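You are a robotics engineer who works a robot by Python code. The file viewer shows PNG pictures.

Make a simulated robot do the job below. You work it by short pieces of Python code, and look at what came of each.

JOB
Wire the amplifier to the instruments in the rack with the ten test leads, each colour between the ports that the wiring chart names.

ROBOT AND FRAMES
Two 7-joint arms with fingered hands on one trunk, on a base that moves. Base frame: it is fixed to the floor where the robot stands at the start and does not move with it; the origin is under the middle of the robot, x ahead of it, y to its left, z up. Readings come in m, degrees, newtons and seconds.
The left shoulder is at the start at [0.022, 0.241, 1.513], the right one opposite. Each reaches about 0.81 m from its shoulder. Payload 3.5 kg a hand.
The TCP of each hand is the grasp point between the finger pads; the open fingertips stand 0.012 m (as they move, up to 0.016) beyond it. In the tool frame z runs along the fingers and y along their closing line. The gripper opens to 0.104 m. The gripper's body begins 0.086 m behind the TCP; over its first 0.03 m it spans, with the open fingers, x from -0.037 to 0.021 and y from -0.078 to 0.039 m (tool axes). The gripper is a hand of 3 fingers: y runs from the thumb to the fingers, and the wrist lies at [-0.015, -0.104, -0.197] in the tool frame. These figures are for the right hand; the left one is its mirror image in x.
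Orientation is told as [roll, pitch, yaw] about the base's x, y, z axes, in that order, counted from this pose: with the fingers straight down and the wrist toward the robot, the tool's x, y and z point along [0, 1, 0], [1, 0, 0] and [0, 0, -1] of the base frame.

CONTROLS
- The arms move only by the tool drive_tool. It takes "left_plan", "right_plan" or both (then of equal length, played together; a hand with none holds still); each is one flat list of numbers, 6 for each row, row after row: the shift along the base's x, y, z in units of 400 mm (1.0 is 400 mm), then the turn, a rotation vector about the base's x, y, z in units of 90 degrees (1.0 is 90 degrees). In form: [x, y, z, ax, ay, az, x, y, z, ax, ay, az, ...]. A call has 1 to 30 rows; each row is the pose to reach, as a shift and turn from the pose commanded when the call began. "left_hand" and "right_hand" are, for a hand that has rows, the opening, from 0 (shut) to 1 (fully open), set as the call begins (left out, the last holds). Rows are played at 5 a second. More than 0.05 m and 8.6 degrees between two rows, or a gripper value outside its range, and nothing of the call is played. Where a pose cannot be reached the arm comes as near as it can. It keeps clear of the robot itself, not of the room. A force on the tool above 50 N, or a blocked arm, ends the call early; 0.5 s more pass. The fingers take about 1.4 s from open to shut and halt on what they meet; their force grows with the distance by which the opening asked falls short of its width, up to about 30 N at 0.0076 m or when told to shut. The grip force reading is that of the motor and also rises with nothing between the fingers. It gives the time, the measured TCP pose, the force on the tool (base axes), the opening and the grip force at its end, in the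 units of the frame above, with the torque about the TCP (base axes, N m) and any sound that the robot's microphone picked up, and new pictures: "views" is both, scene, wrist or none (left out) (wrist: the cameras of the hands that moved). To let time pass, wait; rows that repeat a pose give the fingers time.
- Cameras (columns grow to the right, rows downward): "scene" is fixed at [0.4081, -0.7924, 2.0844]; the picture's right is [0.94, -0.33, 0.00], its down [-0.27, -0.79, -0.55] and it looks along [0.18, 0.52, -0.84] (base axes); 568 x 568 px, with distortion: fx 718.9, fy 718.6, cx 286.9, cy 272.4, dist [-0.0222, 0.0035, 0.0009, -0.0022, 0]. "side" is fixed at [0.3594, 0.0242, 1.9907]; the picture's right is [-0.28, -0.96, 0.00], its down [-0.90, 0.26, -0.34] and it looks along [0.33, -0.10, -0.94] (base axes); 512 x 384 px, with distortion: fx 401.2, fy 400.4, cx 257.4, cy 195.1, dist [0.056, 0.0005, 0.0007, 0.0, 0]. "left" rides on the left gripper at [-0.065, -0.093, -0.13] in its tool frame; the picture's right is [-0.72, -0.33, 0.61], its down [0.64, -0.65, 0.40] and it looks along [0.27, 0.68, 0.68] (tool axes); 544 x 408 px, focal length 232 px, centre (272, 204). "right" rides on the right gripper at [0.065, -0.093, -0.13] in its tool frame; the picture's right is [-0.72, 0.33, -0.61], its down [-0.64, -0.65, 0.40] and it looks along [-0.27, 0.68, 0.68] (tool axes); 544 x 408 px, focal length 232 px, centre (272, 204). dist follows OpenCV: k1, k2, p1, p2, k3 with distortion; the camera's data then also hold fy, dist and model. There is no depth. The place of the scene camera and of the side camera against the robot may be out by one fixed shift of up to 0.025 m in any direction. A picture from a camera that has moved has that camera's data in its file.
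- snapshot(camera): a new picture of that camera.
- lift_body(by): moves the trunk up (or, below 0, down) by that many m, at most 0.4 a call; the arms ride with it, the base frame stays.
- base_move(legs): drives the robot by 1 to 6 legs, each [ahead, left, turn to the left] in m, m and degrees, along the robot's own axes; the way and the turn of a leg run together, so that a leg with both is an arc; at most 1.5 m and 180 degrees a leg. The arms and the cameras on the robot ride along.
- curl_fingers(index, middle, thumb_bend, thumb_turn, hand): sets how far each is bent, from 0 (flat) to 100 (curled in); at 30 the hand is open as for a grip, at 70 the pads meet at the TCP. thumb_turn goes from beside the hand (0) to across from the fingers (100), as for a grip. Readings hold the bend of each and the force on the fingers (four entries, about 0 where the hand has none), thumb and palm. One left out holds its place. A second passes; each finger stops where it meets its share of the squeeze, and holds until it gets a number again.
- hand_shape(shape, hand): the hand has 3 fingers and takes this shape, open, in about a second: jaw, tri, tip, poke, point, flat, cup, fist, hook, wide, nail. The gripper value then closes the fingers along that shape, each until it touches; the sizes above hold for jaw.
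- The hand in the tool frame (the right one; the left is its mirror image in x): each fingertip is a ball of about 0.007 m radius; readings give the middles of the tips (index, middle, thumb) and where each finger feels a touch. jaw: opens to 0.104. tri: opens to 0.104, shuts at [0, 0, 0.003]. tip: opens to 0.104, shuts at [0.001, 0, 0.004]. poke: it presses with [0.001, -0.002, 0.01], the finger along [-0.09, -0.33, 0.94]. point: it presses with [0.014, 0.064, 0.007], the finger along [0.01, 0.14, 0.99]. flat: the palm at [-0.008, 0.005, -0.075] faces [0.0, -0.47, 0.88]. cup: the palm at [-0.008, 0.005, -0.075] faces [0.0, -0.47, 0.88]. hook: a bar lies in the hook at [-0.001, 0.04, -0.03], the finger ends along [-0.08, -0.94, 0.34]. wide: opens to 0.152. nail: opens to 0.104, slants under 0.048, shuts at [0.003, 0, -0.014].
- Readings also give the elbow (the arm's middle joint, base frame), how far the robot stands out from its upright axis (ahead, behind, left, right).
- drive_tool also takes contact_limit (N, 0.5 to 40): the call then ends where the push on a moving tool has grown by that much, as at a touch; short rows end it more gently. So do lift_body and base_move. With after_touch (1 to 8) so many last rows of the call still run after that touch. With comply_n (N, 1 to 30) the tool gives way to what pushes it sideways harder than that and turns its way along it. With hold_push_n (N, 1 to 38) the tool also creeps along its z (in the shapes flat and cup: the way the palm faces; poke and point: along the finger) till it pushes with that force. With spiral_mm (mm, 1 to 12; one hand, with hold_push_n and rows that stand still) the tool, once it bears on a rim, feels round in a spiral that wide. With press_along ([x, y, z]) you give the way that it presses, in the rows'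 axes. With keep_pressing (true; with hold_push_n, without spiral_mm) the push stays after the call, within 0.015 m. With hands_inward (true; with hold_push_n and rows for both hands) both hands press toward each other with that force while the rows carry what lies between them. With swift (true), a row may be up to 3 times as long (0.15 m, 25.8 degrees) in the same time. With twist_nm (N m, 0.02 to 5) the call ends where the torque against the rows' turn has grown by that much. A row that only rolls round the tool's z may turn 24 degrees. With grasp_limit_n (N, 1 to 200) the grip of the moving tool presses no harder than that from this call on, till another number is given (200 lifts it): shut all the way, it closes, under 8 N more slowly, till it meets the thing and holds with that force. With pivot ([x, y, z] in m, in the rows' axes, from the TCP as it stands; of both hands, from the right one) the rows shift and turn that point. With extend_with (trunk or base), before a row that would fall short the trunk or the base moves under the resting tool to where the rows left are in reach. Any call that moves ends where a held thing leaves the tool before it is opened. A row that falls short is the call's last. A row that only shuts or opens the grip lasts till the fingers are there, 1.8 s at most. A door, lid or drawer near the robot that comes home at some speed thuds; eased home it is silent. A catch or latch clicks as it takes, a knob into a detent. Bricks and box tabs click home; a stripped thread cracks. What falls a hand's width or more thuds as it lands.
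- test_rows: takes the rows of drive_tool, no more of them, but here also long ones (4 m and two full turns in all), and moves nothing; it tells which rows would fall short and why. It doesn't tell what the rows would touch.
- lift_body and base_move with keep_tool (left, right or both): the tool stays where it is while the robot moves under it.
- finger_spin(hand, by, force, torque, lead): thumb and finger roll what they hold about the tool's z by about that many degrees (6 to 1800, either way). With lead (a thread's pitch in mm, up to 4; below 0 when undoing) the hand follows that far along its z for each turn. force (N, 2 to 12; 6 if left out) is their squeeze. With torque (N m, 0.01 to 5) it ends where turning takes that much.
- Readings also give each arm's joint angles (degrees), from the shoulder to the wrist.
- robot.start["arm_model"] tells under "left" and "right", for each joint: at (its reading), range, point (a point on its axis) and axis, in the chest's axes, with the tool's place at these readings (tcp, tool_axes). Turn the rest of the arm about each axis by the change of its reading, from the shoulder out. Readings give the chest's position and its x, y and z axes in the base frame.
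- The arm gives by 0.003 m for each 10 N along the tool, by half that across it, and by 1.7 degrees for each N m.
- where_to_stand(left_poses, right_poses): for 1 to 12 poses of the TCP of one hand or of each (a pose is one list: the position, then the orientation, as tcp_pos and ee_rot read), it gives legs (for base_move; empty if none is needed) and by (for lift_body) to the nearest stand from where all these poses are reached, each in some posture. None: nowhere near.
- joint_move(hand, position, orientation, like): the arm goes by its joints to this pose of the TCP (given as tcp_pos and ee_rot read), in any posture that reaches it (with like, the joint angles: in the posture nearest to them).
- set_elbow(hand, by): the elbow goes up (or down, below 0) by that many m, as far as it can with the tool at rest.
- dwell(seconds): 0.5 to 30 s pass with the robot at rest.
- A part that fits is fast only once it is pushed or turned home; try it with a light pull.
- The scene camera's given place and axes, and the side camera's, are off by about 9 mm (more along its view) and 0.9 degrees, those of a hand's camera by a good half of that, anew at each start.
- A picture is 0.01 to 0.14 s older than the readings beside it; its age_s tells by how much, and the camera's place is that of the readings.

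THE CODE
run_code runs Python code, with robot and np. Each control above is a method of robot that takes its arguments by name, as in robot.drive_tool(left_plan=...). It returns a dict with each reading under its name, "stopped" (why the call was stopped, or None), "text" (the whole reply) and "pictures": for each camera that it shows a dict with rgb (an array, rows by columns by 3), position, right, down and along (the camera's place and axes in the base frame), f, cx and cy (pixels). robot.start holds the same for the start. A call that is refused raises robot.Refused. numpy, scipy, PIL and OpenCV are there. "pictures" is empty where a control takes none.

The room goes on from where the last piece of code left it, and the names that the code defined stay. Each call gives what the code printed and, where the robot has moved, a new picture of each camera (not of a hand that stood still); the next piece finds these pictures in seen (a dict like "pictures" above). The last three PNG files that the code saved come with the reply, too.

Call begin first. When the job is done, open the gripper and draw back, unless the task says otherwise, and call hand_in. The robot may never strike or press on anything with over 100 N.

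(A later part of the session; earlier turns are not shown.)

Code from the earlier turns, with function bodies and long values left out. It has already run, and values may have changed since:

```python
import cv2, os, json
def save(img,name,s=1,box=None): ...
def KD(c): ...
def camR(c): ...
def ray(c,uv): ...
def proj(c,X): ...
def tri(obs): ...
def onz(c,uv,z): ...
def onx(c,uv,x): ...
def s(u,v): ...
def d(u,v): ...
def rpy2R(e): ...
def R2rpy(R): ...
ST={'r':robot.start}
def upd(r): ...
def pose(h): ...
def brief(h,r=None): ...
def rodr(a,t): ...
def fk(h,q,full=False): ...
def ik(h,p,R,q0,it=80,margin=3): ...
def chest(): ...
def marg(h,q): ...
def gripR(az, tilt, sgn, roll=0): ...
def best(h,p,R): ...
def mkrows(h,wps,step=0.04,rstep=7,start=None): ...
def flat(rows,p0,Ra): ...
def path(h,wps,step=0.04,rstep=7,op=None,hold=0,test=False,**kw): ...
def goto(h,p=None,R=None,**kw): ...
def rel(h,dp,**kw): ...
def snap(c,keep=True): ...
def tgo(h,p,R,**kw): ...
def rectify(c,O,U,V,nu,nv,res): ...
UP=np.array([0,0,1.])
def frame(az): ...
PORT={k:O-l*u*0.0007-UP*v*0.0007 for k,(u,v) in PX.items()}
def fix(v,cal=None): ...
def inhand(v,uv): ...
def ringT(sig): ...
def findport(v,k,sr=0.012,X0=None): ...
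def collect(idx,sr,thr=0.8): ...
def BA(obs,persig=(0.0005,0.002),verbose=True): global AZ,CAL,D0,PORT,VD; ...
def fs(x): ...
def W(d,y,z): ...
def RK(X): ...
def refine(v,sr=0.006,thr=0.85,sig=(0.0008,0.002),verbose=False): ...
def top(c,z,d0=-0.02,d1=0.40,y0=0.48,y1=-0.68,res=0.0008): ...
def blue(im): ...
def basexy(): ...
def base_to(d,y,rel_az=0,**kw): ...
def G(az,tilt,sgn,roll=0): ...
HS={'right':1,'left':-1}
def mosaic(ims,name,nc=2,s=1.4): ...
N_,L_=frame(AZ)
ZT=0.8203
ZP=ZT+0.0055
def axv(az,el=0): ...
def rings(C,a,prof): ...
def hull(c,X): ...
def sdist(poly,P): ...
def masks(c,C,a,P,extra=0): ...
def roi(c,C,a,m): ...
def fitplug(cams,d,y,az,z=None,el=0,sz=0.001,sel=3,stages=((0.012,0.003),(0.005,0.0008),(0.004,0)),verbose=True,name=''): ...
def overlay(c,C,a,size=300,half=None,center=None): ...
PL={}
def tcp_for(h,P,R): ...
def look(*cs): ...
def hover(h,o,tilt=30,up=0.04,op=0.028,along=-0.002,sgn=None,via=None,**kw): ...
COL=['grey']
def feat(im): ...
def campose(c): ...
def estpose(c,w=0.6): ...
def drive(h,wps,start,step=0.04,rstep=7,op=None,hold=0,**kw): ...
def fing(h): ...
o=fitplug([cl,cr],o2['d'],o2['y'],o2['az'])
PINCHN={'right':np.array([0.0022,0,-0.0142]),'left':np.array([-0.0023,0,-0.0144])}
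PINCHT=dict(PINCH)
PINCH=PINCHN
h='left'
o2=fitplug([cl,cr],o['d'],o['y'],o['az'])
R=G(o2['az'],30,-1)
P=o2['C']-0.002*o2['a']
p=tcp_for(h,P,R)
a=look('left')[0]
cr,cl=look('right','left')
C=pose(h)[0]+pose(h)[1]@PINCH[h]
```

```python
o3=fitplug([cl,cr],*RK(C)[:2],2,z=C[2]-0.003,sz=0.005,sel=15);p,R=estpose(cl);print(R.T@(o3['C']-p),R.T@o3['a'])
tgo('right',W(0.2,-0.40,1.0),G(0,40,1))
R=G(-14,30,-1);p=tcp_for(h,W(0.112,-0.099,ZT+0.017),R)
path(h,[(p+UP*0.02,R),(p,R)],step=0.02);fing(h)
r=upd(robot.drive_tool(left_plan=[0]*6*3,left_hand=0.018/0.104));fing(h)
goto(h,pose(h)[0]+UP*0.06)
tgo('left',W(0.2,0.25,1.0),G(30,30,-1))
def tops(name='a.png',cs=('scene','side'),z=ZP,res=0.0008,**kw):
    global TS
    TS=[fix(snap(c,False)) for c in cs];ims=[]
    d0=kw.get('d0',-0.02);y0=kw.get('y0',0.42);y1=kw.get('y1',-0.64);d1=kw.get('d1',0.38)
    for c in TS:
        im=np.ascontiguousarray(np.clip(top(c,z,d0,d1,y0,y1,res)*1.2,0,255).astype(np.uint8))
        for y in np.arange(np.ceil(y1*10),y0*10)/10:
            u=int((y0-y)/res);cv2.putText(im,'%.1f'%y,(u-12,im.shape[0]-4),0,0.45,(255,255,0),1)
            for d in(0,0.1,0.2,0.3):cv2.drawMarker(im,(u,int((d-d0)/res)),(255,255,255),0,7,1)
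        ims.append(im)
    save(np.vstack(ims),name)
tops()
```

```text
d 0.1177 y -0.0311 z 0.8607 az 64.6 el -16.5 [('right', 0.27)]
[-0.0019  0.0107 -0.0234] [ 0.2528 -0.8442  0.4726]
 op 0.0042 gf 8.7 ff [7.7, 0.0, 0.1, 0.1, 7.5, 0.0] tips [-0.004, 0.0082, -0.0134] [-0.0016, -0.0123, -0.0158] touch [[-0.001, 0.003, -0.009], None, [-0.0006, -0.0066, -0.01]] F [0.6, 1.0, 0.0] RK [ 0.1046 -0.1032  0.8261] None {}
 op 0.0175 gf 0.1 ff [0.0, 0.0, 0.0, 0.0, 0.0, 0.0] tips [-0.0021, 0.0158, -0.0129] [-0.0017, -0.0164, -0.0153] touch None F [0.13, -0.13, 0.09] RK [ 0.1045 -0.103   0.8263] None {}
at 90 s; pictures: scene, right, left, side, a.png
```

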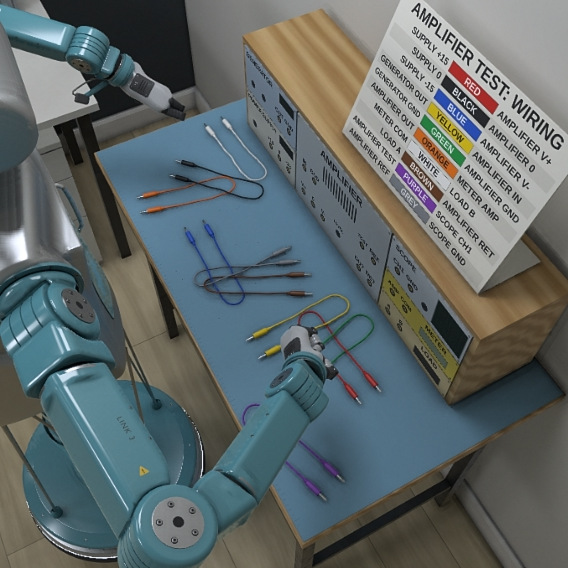

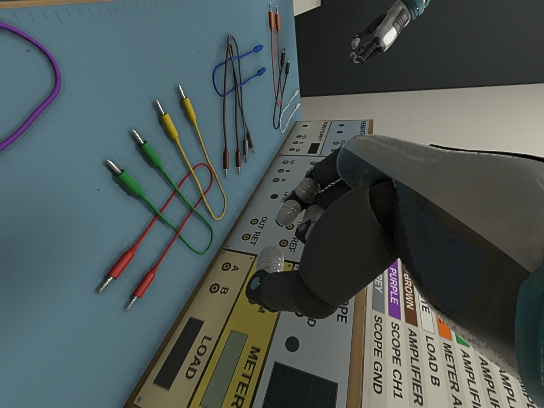

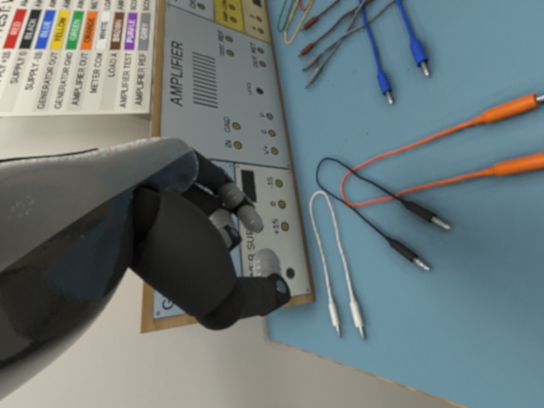

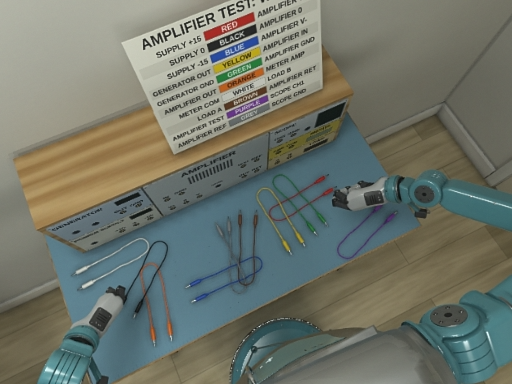

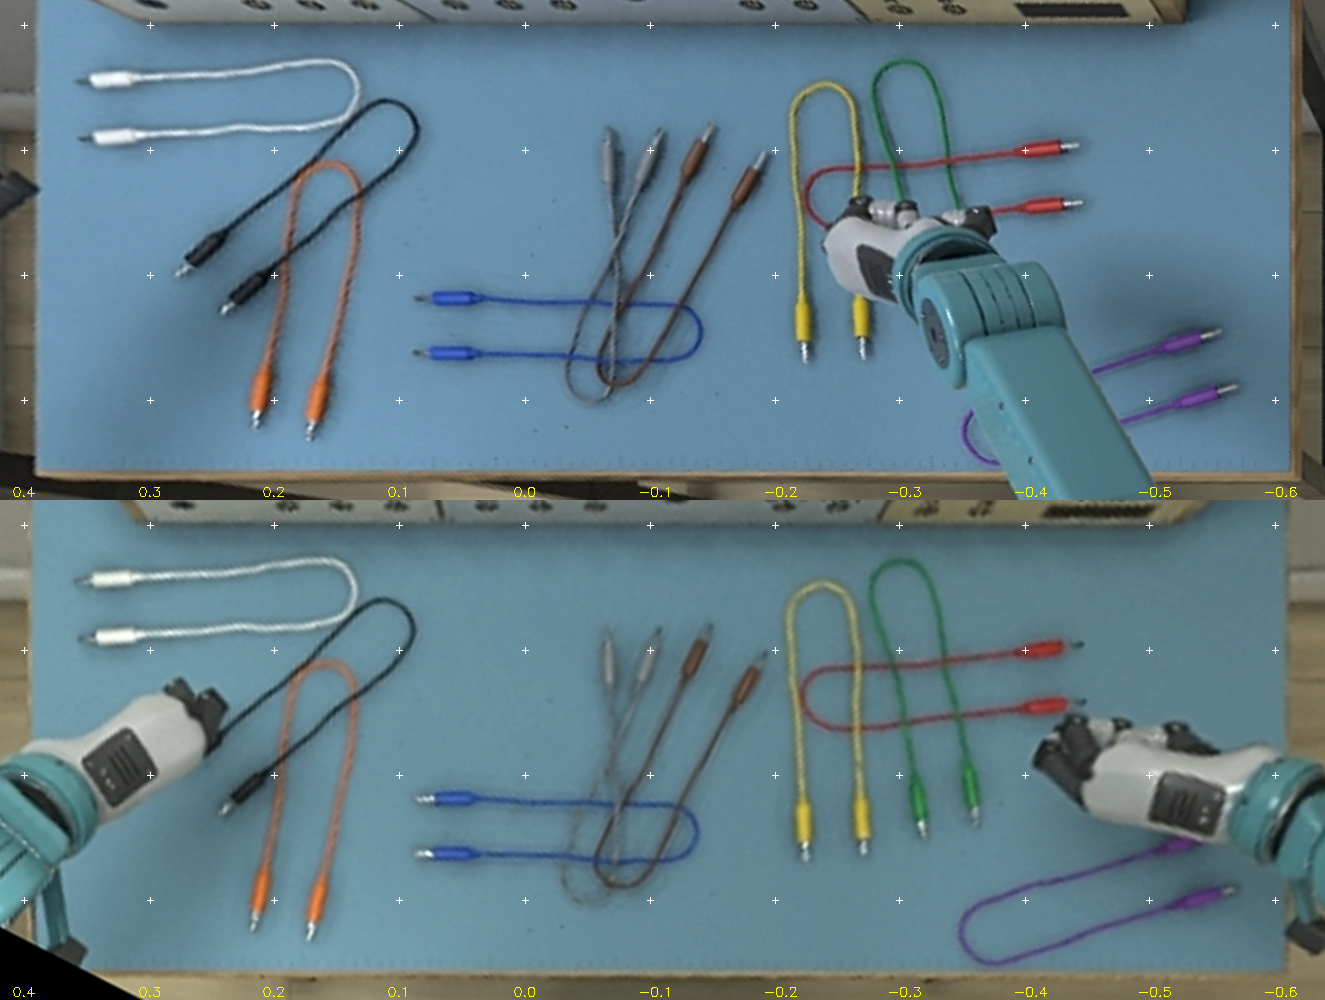

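```python
def zero(h,n,**kw):return upd(robot.drive_tool(**{h+'_plan':[0]*6*n},**kw))
def line(h,dp,n,hold=0,**kw):
    dp=np.array(dp,float)
    return upd(robot.drive_tool(**{h+'_plan':[float(x) for i in list(range(1,n+1))+[n]*hold for x in np.r_[dp*i/n/0.4,0,0,0]]},**kw))
GR={}
def pick(h,col,g,tilt=35,along=-0.004,op=0.022,grip=24,via=None,lift=0.03,refit=True,sgn=None,up=0.035):
    COL[0]=col;sgn=sgn or HS[h]
    o=g if isinstance(g,dict) else dict(C=W(g[0],g[1],ZP),a=axv(g[2]),d=g[0],y=g[1],az=g[2],z=ZP)
    if hover(h,o,tilt=tilt,op=op,up=up,along=along,via=via,sgn=sgn) is None:return None
    c=look(h)[0];o2=o
    if refit:
        o2=fitplug([c],o['d'],o['y'],o['az'],z=o['z'] if o['z']>ZP+0.002 else None,sz=0.0002,sel=0.5,stages=((0.007,0.0015),(0.004,0)))
        if o2 is None or np.linalg.norm(o2['C']-o['C'])>0.005 or o2['q'][0][1]<0.45:
            print('fit doubtful; not descending');mosaic([overlay(c,o['C'],o['a'],400),overlay(c,(o2 or o)['C'],(o2 or o)['a'],400)],'p.png',2,1);return None
    R=G(o2['az'],tilt,sgn);P=o2['C']+along*axv(o2['az']);P[2]=ZT+0.0075;p=tcp_for(h,P,R)
    drive(h,[(p+UP*0.006,R)],estpose(c),step=0.015)
    r=line(h,[0,0,-0.011],11,contact_limit=2.0);dz=pose(h)[0][2]-p[2];print('touch dz %.4f'%dz,r.get(h+'_touch'),bool(r['stopped']))
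    if dz>0.0035:print('stopped high');mosaic([overlay(look(h)[0],o2['C'],o2['a'],400)],'p.png',1,1);return None
    zero(h,4,**{h+'_hand':0},grasp_limit_n=8,hold_push_n=2,press_along=[0,0,-1]);fing(h)
    line(h,[0,0,0.008],1)
    zero(h,4,**{h+'_hand':0},grasp_limit_n=grip)
    line(h,[0,0,lift-0.008],3);fing(h)
    GR[h]=dict(tilt=tilt,sgn=sgn,col=col,along=along,a=R.T@axv(o2['az']),C=R.T@(o2['C']-(p+UP*dz)))
    return o2
o=pick('left','blue',PL['blue',1])
cl=look('left')[0];p,R=estpose(cl);g=GR['left'];mosaic([overlay(cl,p+R@g['C'],R@g['a'],400)],'a.png',1,1)
```

```text
d 0.2632 y 0.0570 z 0.8257 az 88.7 el 0.1 [('left', 0.89)]
touch dz 0.0008 None True
 op 0.0051 gf 5.6 ff [6.5, 0.0, 0.1, 0.0, 4.6, 0.0] tips [-0.0028, 0.0093, -0.0129] [-0.0018, -0.0122, -0.0152] touch [[-0.002, 0.0033, -0.0086], None, [-0.0021, -0.0069, -0.0087]] F [0.71, 0.41, 2.0] RK [0.2629 0.064  0.8187] None {}
 op 0.0051 gf 10.4 ff [9.3, 0.0, 0.0, 0.0, 8.9, 0.0] tips [-0.0034, 0.0077, -0.0129] [-0.0027, -0.0128, -0.0151] touch [[-0.0002, 0.0033, -0.0089], None, [-0.0013, -0.0076, -0.0088]] F [-0.9, -0.4, 0.0] RK [0.264  0.064  0.8498] None {}
at 102 s; pictures: scene, left, side, a.png
```

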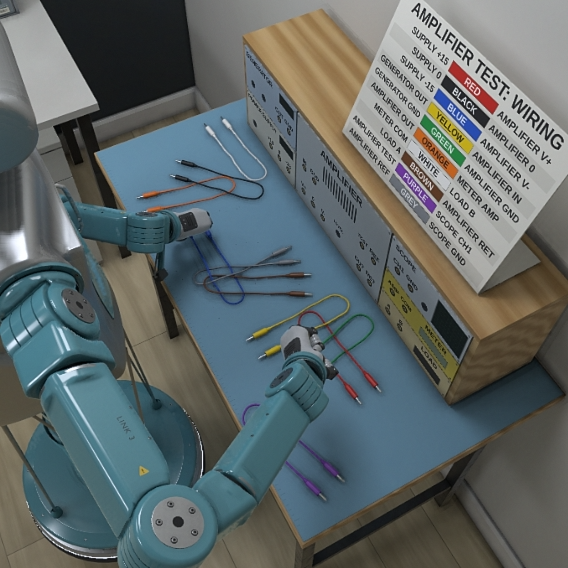

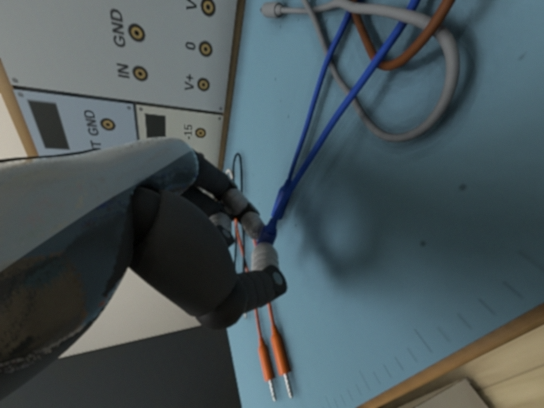

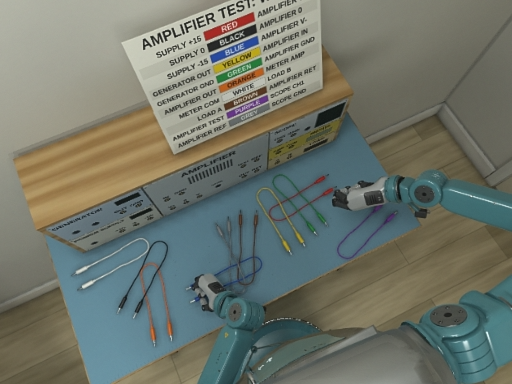

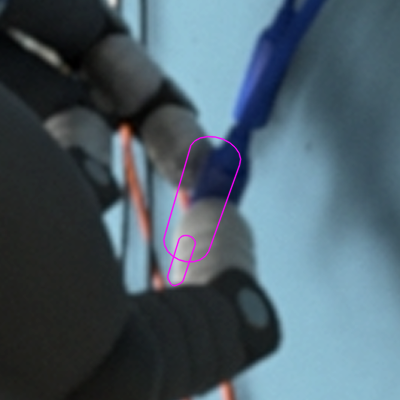

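```python
h='left';p,R=pose(h)
r=path(h,[(p+L_*0.17+UP*0.01,R)],step=0.015);fing(h)
tops()
```

```text
op 0.0051 gf 11.0 ff [9.3, 0.0, 0.0, 0.0, 8.8, 0.1] tips [-0.0043, 0.008, -0.0134] [-0.0027, -0.0128, -0.0151] touch [[0.0002, 0.0031, -0.0092], None, [-0.0007, -0.0079, -0.0093]] F [-0.7, 0.7, -0.5] RK [0.2618 0.2344 0.8588] None {}
at 106 s; pictures: scene, left, side, a.png
```

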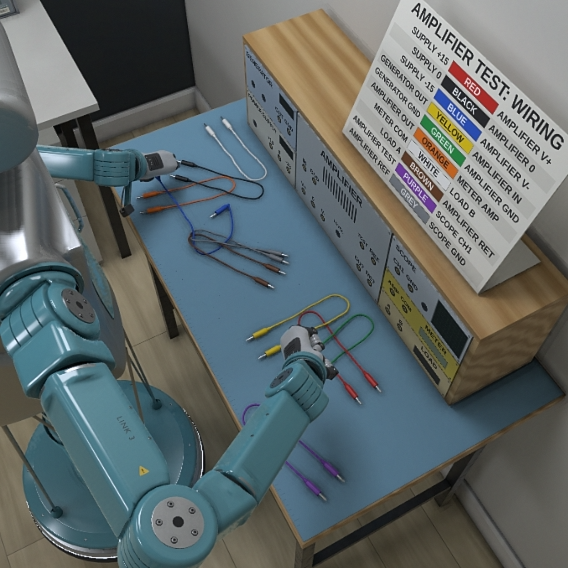

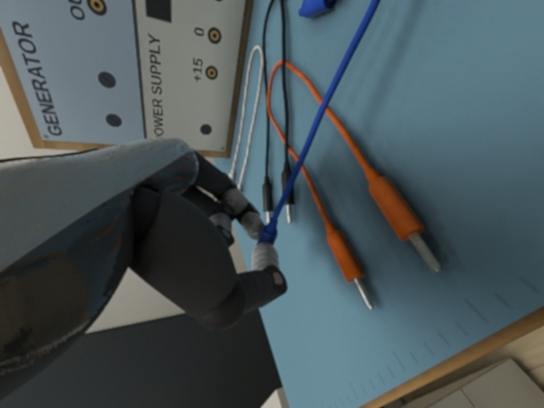

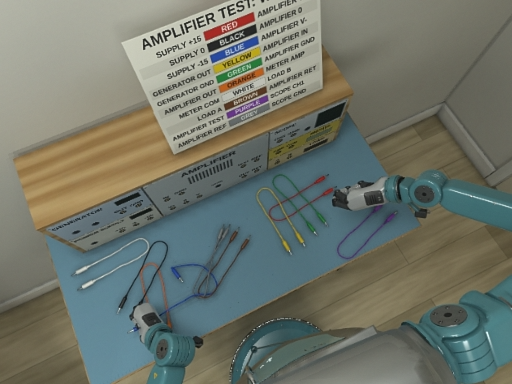

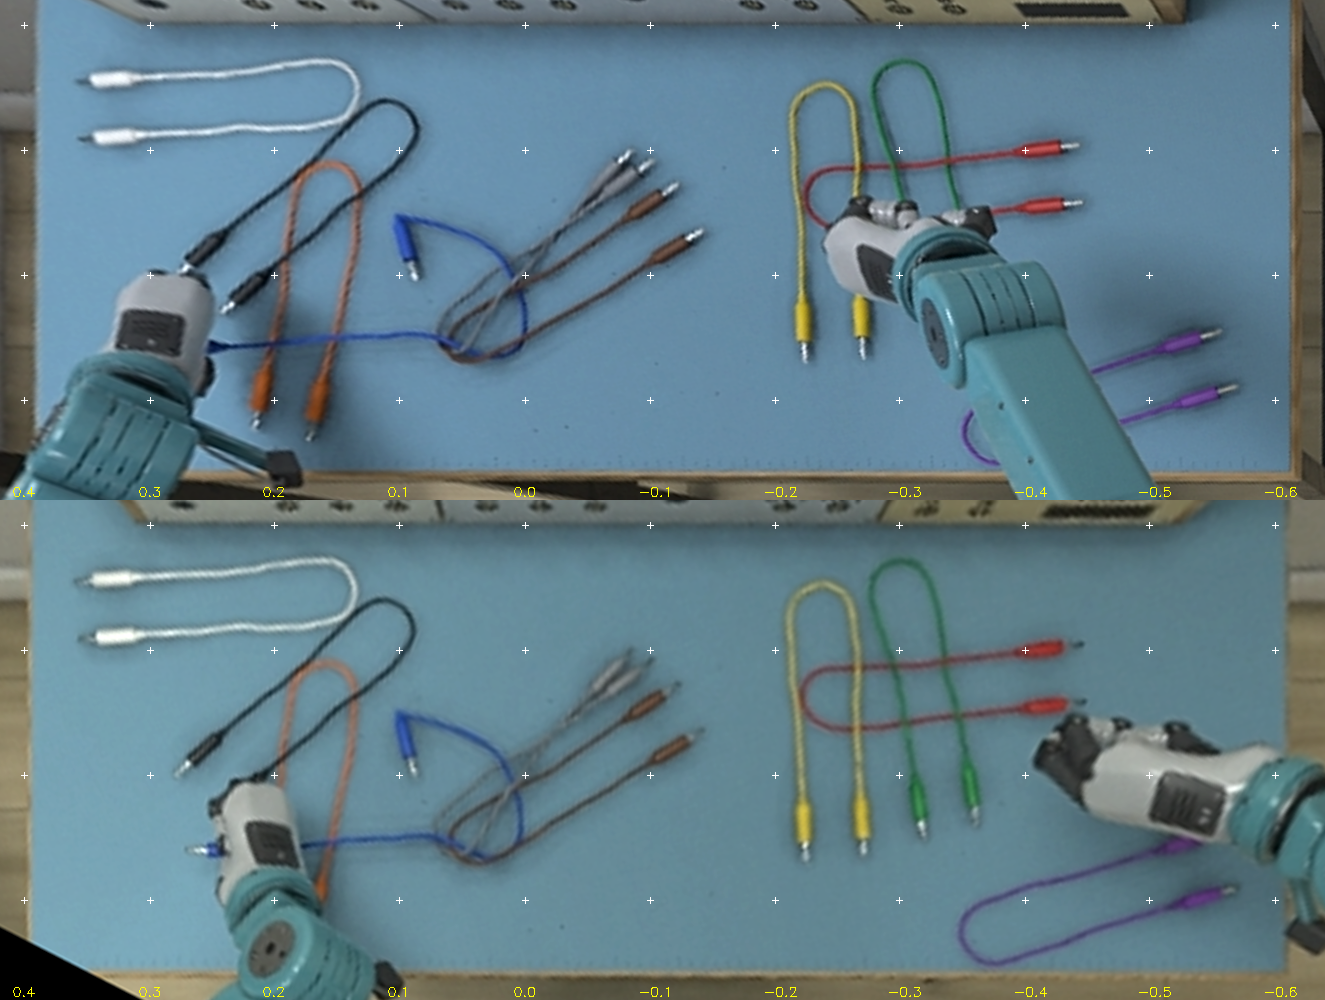

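```python
tgo('right',W(0.17,0.05,0.90),G(0,10,1))
a=look('right')[0]
tgo('right',W(0.25,0.02,0.90),G(45,15,1))
b=look('right')[0]
ims=[np.clip(top(c,0.825,0.13,0.33,0.14,-0.06,0.0003)*1.5,0,255).astype(np.uint8) for c in(a,b)]
mosaic(ims,'a.png',2,1);print(RK(a['position']),RK(b['position']))
```

```text
[ 0.2528 -0.0431  1.0128] [ 0.2475 -0.1137  1.0052]
at 112 s; pictures: scene, right, side, a.png
```

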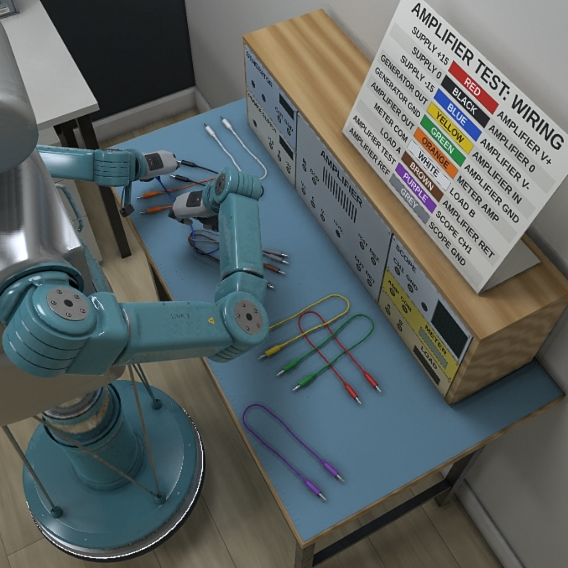

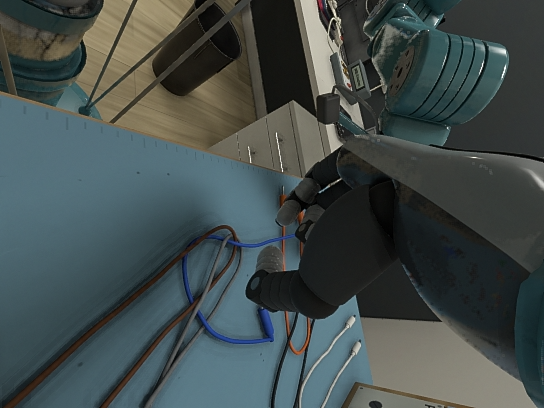

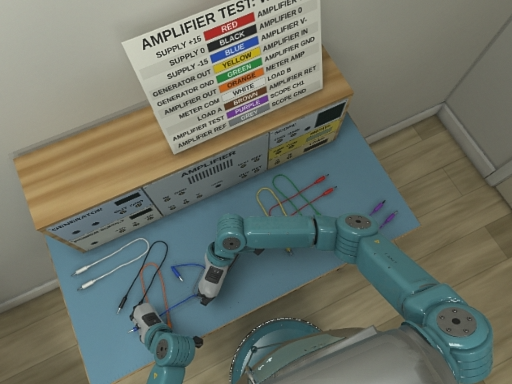

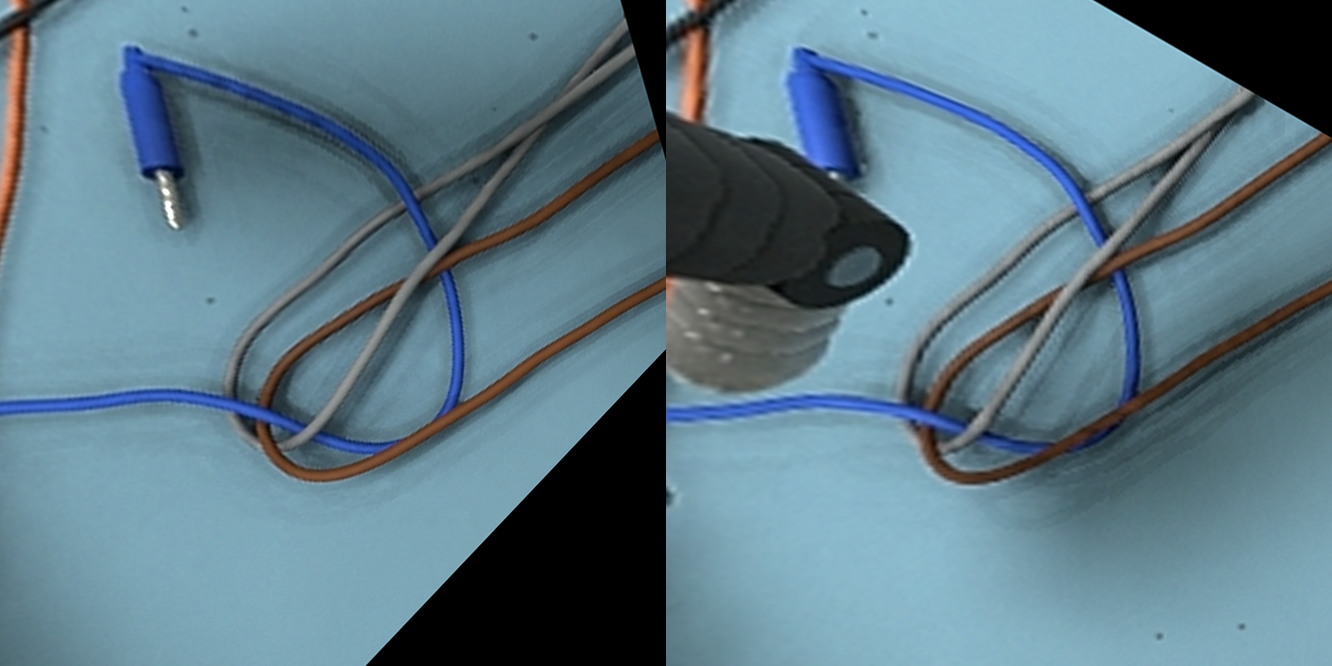

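```python
h='right'
goto(h,W(0.19,-0.05,0.92),G(35,0,1))
upd(robot.hand_shape(shape='jaw',hand='right'));zero(h,6,right_hand=0.08);fing(h);print(ST['r']['right_fingertips'])
R=rodr(axv(35),np.radians(-12))@G(35,0,1)
print('y axis',R[:,1])
if R[2,1]>0:R=rodr(axv(35),np.radians(12))@G(35,0,1)
ft=np.array(ST['r']['right_fingertips']);cp=(ft[0]+ft[1])/2+np.array([0,0.003,0.008])
p=W(0.183,-0.021,ZT+0.004)-R@cp
goto(h,p+UP*0.012,R,step=0.03)
r=line(h,[0,0,-0.016],12,contact_limit=3.0);print(r['right_touch'] if 'right_touch' in r else None,r['right_finger forces'],RK(pose(h)[0]+R@cp),r['stopped'])
r=zero(h,4,hold_push_n=5,press_along=[0,0,-1],keep_pressing=True);print(r.get('right_touch'),r['right_finger forces'],RK(pose(h)[0]+R@cp),r['stopped'])
a=look('right')[0];mosaic([overlay(a,W(0.183,-0.021,ZT),None,600)],'a.png',1,1)
```

```text
op 0.0095 gf 0.0 ff [0.0, 0.0, 0.0, 0.0, 0.0, 0.1] tips [0.0054, 0.0113, 0.0029] [0.0008, -0.0117, 0.004] touch None F [0.14, -0.06, -0.08] RK [ 0.1913 -0.0496  0.9194] None {}
[[0.0054, 0.0113, 0.0029], [-0.0113, 0.0105, 0.0049], [0.0008, -0.0117, 0.004]]
y axis [-0.6942  0.6891 -0.2079]
None [0.0, 0.0, 0.0, 0.0, 0.0, 0.0] [ 0.1823 -0.0204  0.8213] None
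None [0.0, 0.1, 0.0, 0.0, 0.0, 0.1] [ 0.1826 -0.0201  0.821 ] None
at 123 s; pictures: scene, right, side, a.png
```

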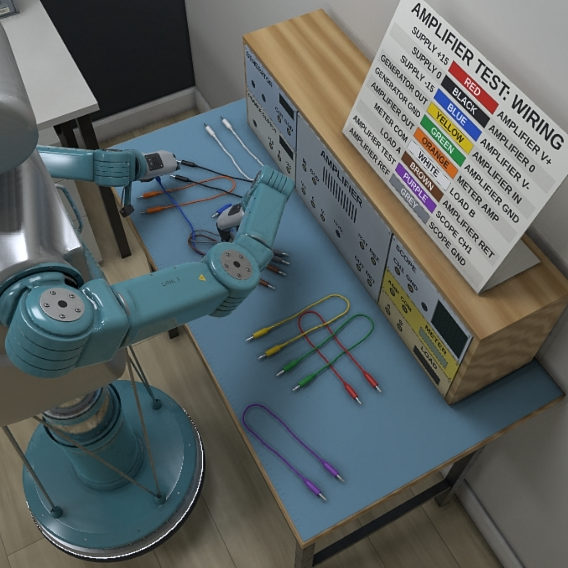

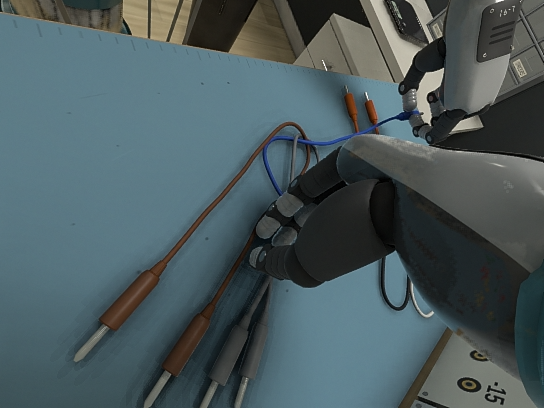

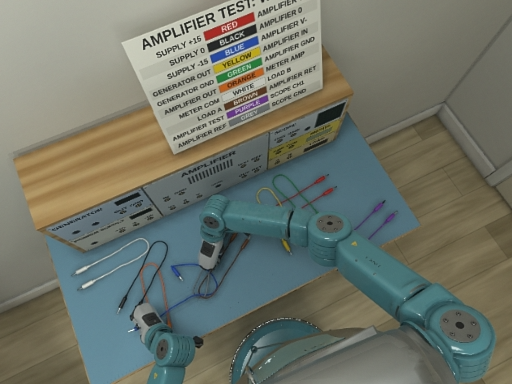

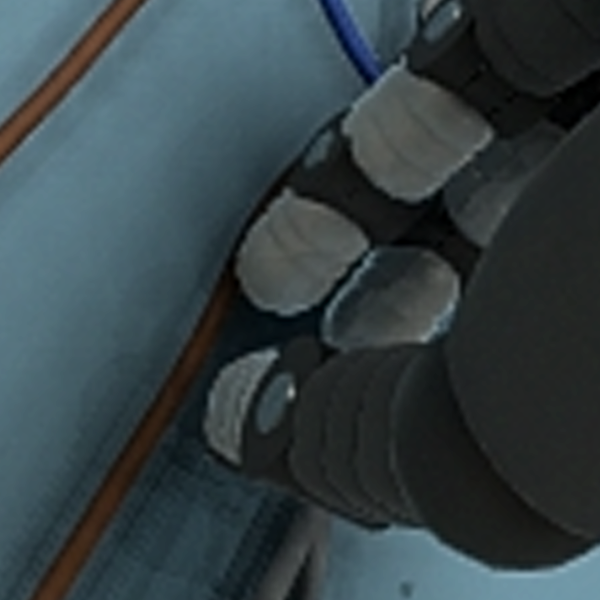

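```python
print('\n'.join(x for x in r['text'].split('\n') if not x.startswith('left')))
r=line(h,[0,0,-0.004],6,hold=2,contact_limit=4.0);print('\n'.join(x for x in r['text'].split('\n') if not x.startswith('left')));print(RK(pose(h)[0]+R@cp))
```

```text
t: 122.1
right_tcp_pos: [0.6084, 0.0782, 0.8355]
right_ee_rot: [0.5, 11.6, 135.5]
right_force: [-1.0, -0.1, 6.8]
right_mean force: [-0.18, 0.63, 4.12]
right_still pressing with: 5
right_ft_torque: [0.01, 0.1, 0.0]
right_opening: 0.0082
right_finger_force: 0.1
right_shape: jaw
right_bend: [67.0, 68.0, 66.0, 100.0]
right_finger forces: [0.0, 0.1, 0.0, 0.0, 0.0, 0.1]
right_fingertips: [[0.006, 0.0102, 0.0038], [-0.0113, 0.0105, 0.0049], [0.0008, -0.0117, 0.004]]
right_joint angles: [63.1, -5.9, -80.9, 44.1, 85.4, -71.0, -81.4]
right_elbow: [0.5171, -0.1768, 1.1273]
right joints allow a turn about the tool's z of: [140.0, -10.0]
trunk travel left (down, up): [-0.377, 0.377]
robot x, y, heading: [0.1815, -0.0531, 10.2]
stands out: [0.546, 0.24, 0.469, 0.298]
chest position: [0.2101, -0.0455, 1.2818]
chest axes: [[0.982, 0.1739, -0.0743], [-0.1744, 0.9847, 0.0001], [0.0731, 0.0129, 0.9972]]
t: 124.4
right_tcp_pos: [0.6089, 0.0777, 0.8361]
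right_ee_rot: [0.4, 11.8, 135.5]
right_force: [1.2, -2.1, 4.2]
right_ft_torque: [0.04, -0.03, 0.02]
right_opening: 0.0093
right_finger_force: 0.1
right_shape: jaw
right_bend: [66.0, 67.0, 66.0, 100.0]
right_finger forces: [0.1, 0.1, 0.0, 0.1, 0.0, 0.0]
right_fingertips: [[0.0073, 0.0121, 0.0045], [-0.0113, 0.0105, 0.0049], [0.0008, -0.0117, 0.004]]
right_joint angles: [64.0, -5.5, -83.3, 44.6, 87.5, -70.0, -80.9]
right_elbow: [0.5149, -0.1781, 1.1335]
right joints allow a turn about the tool's z of: [140.0, -10.0]
trunk travel left (down, up): [-0.376, 0.378]
robot x, y, heading: [0.1816, -0.0531, 10.2]
stands out: [0.546, 0.24, 0.469, 0.298]
chest position: [0.2104, -0.0454, 1.282]
chest axes: [[0.9819, 0.1739, -0.0744], [-0.1744, 0.9847, 0.0], [0.0733, 0.0129, 0.9972]]
stopped in row 5 (right hand): the force on the tool changed by as much as was asked; the commanded pose now lies on the row's line, as far along as the tool got
[ 0.1822 -0.0207  0.8216]
at 124 s; pictures: scene, side
```

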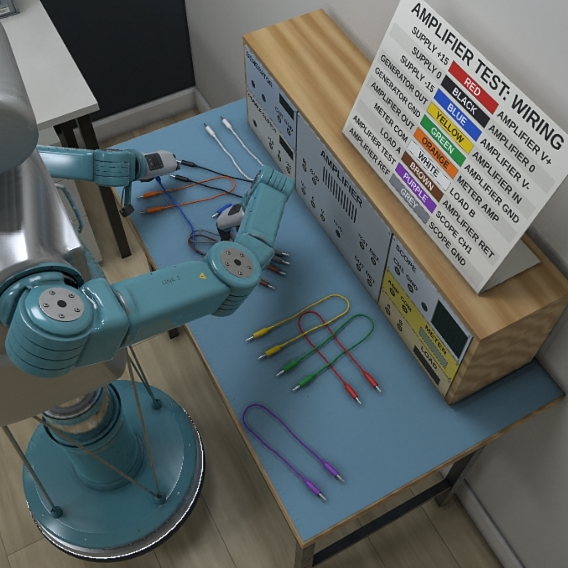

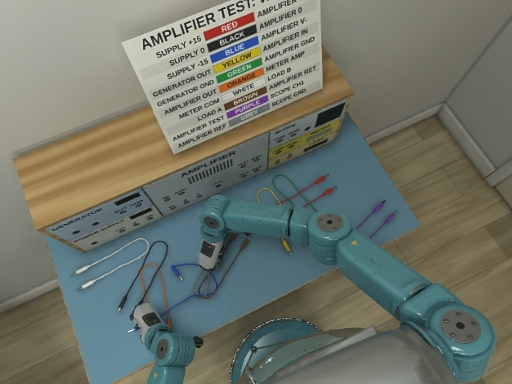

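```python
r=zero('right',4,hold_push_n=6,press_along=[0,0,-1],keep_pressing=True)
for i in range(3):
    r=line('left',L_*0.035+UP*0.025,6,hold=2,contact_limit=3.0);fing('left')
    if r['stopped']:break
a=look('right')[0];save(a['rgb'],'a.png',3,(150,60,450,260))
```

```text
op 0.0034 gf 10.4 ff [8.5, 0.0, 0.1, 0.0, 8.5, 0.0] tips [-0.0046, 0.0078, -0.013] [-0.0037, -0.012, -0.0152] touch [[-0.0033, 0.0025, -0.0068], None, [-0.0043, -0.0076, -0.0068]] F [-0.01, 0.27, -0.09] RK [0.2645 0.2694 0.8833] None {}
 op 0.0034 gf 10.7 ff [8.5, 0.0, 0.0, 0.0, 8.4, 0.0] tips [-0.0046, 0.0078, -0.013] [-0.0037, -0.012, -0.0152] touch [[-0.0029, 0.0032, -0.0065], None, [-0.003, -0.0071, -0.0073]] F [-0.34, -0.17, -0.14] RK [0.2635 0.3037 0.9085] None {}
 op 0.0034 gf 11.1 ff [8.5, 0.0, 0.1, 0.0, 8.6, 0.1] tips [-0.0046, 0.0078, -0.013] [-0.0037, -0.012, -0.0152] touch [[-0.0039, 0.0031, -0.0072], None, [-0.0046, -0.007, -0.007]] F [0.18, -0.34, 0.11] RK [0.2631 0.3375 0.9329] None {}
at 133 s; pictures: scene, left, side, a.png
```

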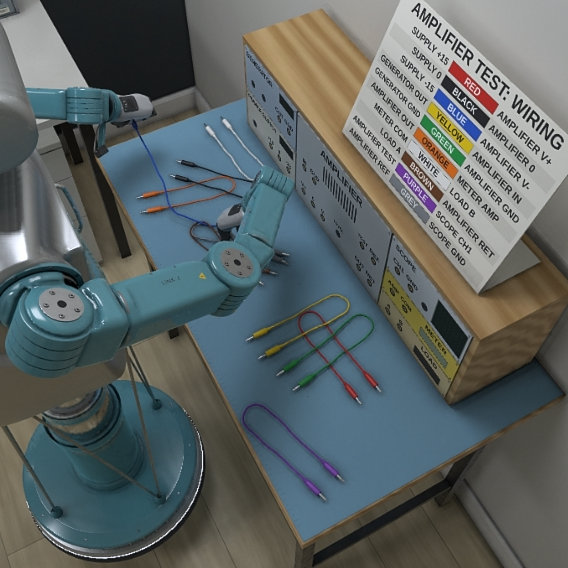

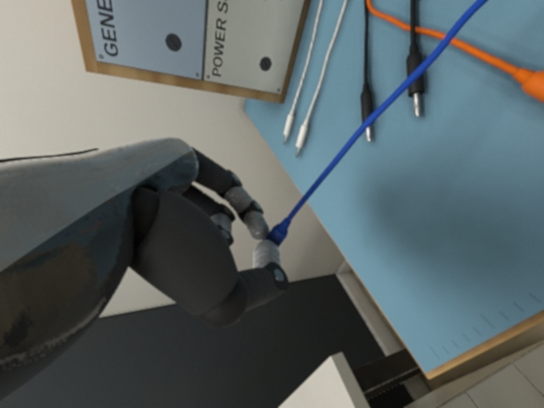

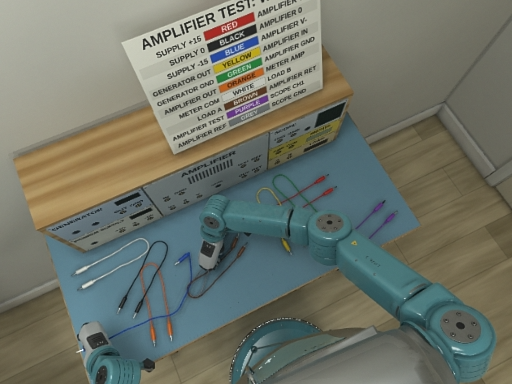

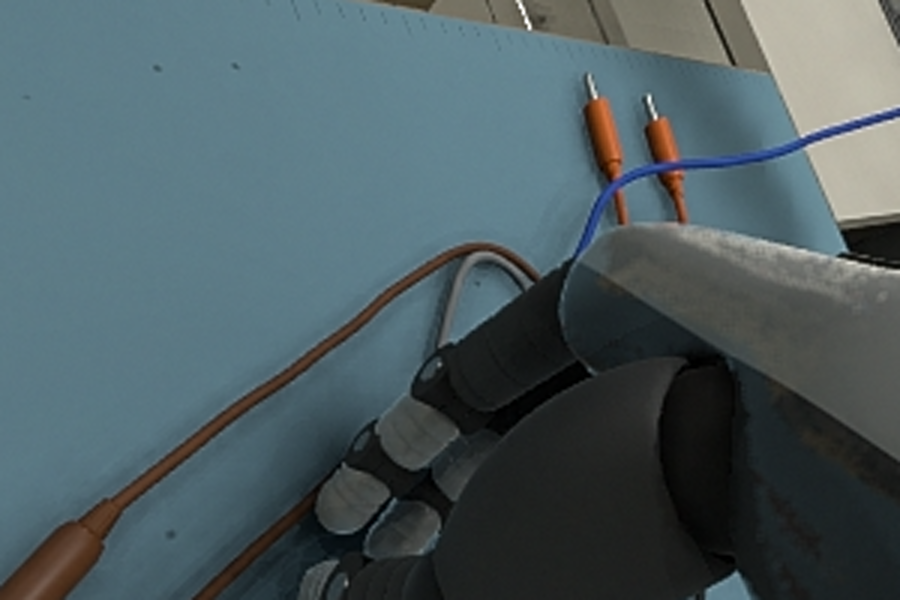

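```python
goto('right',pose('right')[0]+UP*0.09,step=0.03)
upd(robot.hand_shape(shape='nail',hand='right'));zero('right',6,right_hand=0.2)
tgo('right',W(0.10,-0.10,0.95),G(30,35,1))
h='left';R=G(0,35,-1);g=GR[h]
tip=g['C']+g['a']*0.031
p=PORT['S-']-N_*0.025-R@tip
wp=[(W(0.17,0.2,0.94),G(45,35,-1)),(p+UP*0.03-N_*0.03,R),(p,R)]
print(path(h,wp,test=True)['text']);path(h,wp,step=0.03);fing(h)
tgo('right',W(0.045,-0.01,0.93),G(25,35,1))
cr,cl=look('right','left');p,R=estpose(cl);C=p+R@g['C'];a=R@g['a']
mosaic([overlay(c,C,a,600) for c in(cr,cl)],'a.png',2,1);print(RK(cr['position']))
```

```text
every row is in reach
left fingertips at the last pose, as now bent (base frame): [[0.702, 0.22, 0.864], [0.684, 0.228, 0.91], [0.699, 0.239, 0.867]]
STOP stopped in row 6 (left hand): the held thing left the tool; the commanded pose is now the measured one
 op 0.0 gf 13.6 ff [0.1, 0.1, 0.1, 0.1, 0.0, 0.0] tips [-0.0043, 0.0058, -0.0127] [-0.0019, -0.0079, -0.0136] touch None F [0.0, 0.1, -0.4] RK [0.2071 0.2567 0.9378] stopped in row 6 (left hand): the held thing left the tool; the commanded pose is now the measured one {'heard': 'thud'}
[ 0.1167 -0.1494  0.997 ]
at 143 s; pictures: scene, right, left, side, a.png
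```

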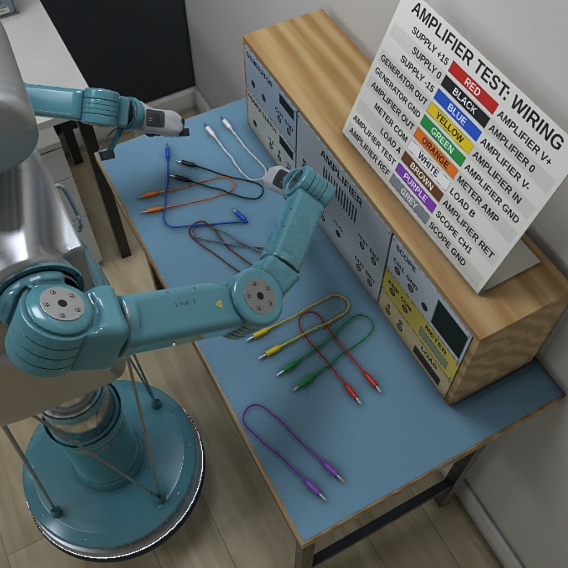

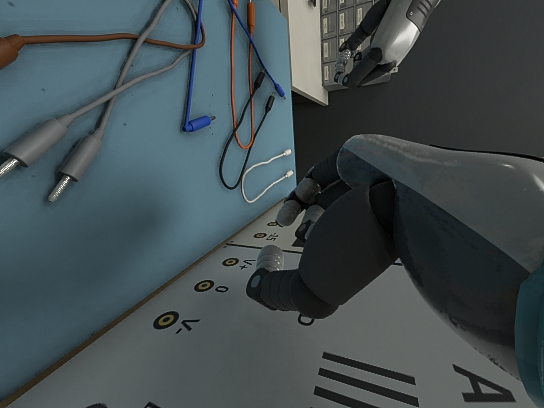

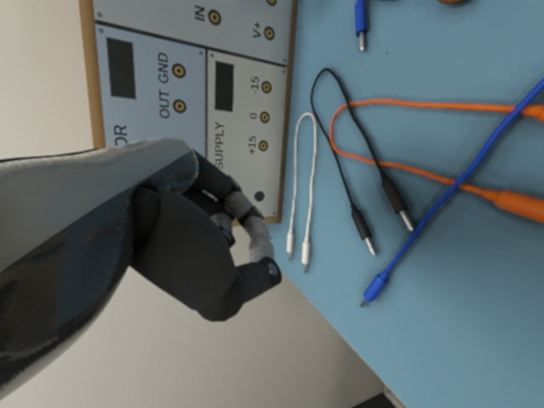

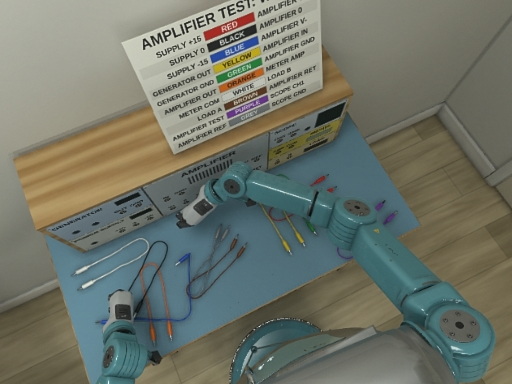

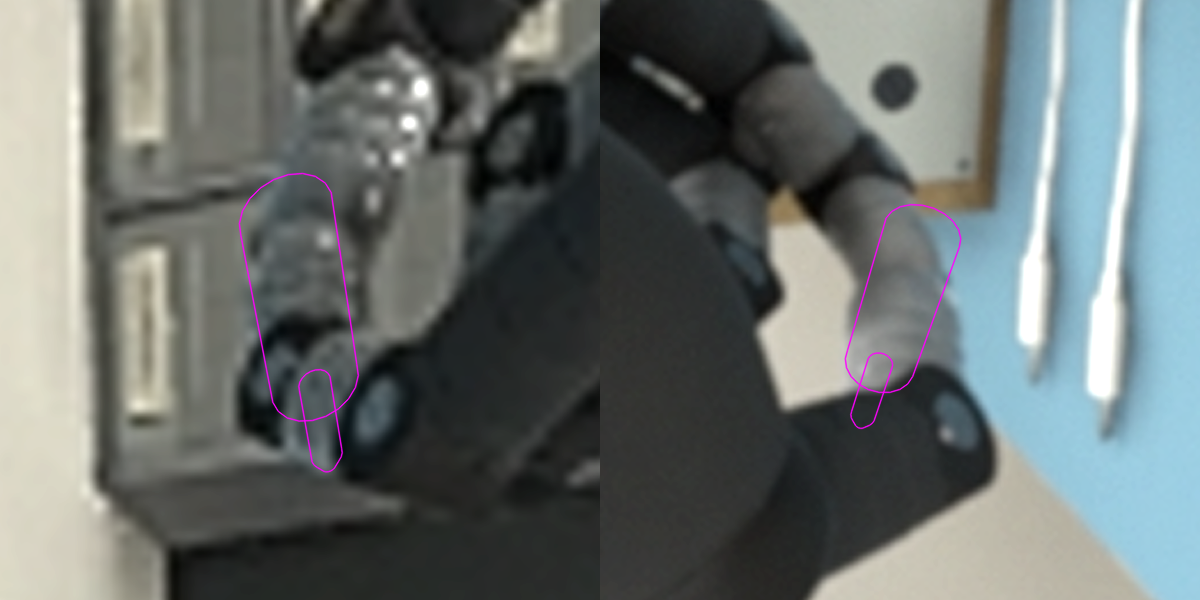

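```python
tgo('right',W(0.15,-0.36,1.0),G(0,40,1))
tgo('left',W(0.22,0.42,1.0),G(20,35,-1))
for hh in('left','right'):upd(robot.hand_shape(shape='tip',hand=hh))
upd(robot.drive_tool(left_plan=[0]*6*5,right_plan=[0]*6*5,left_hand=0.22,right_hand=0.22))
PINCH=PINCHT
tops(y0=0.4,y1=-0.25,res=0.0006)
```

```text
at 153 s; pictures: scene, right, left, side, a.png
```

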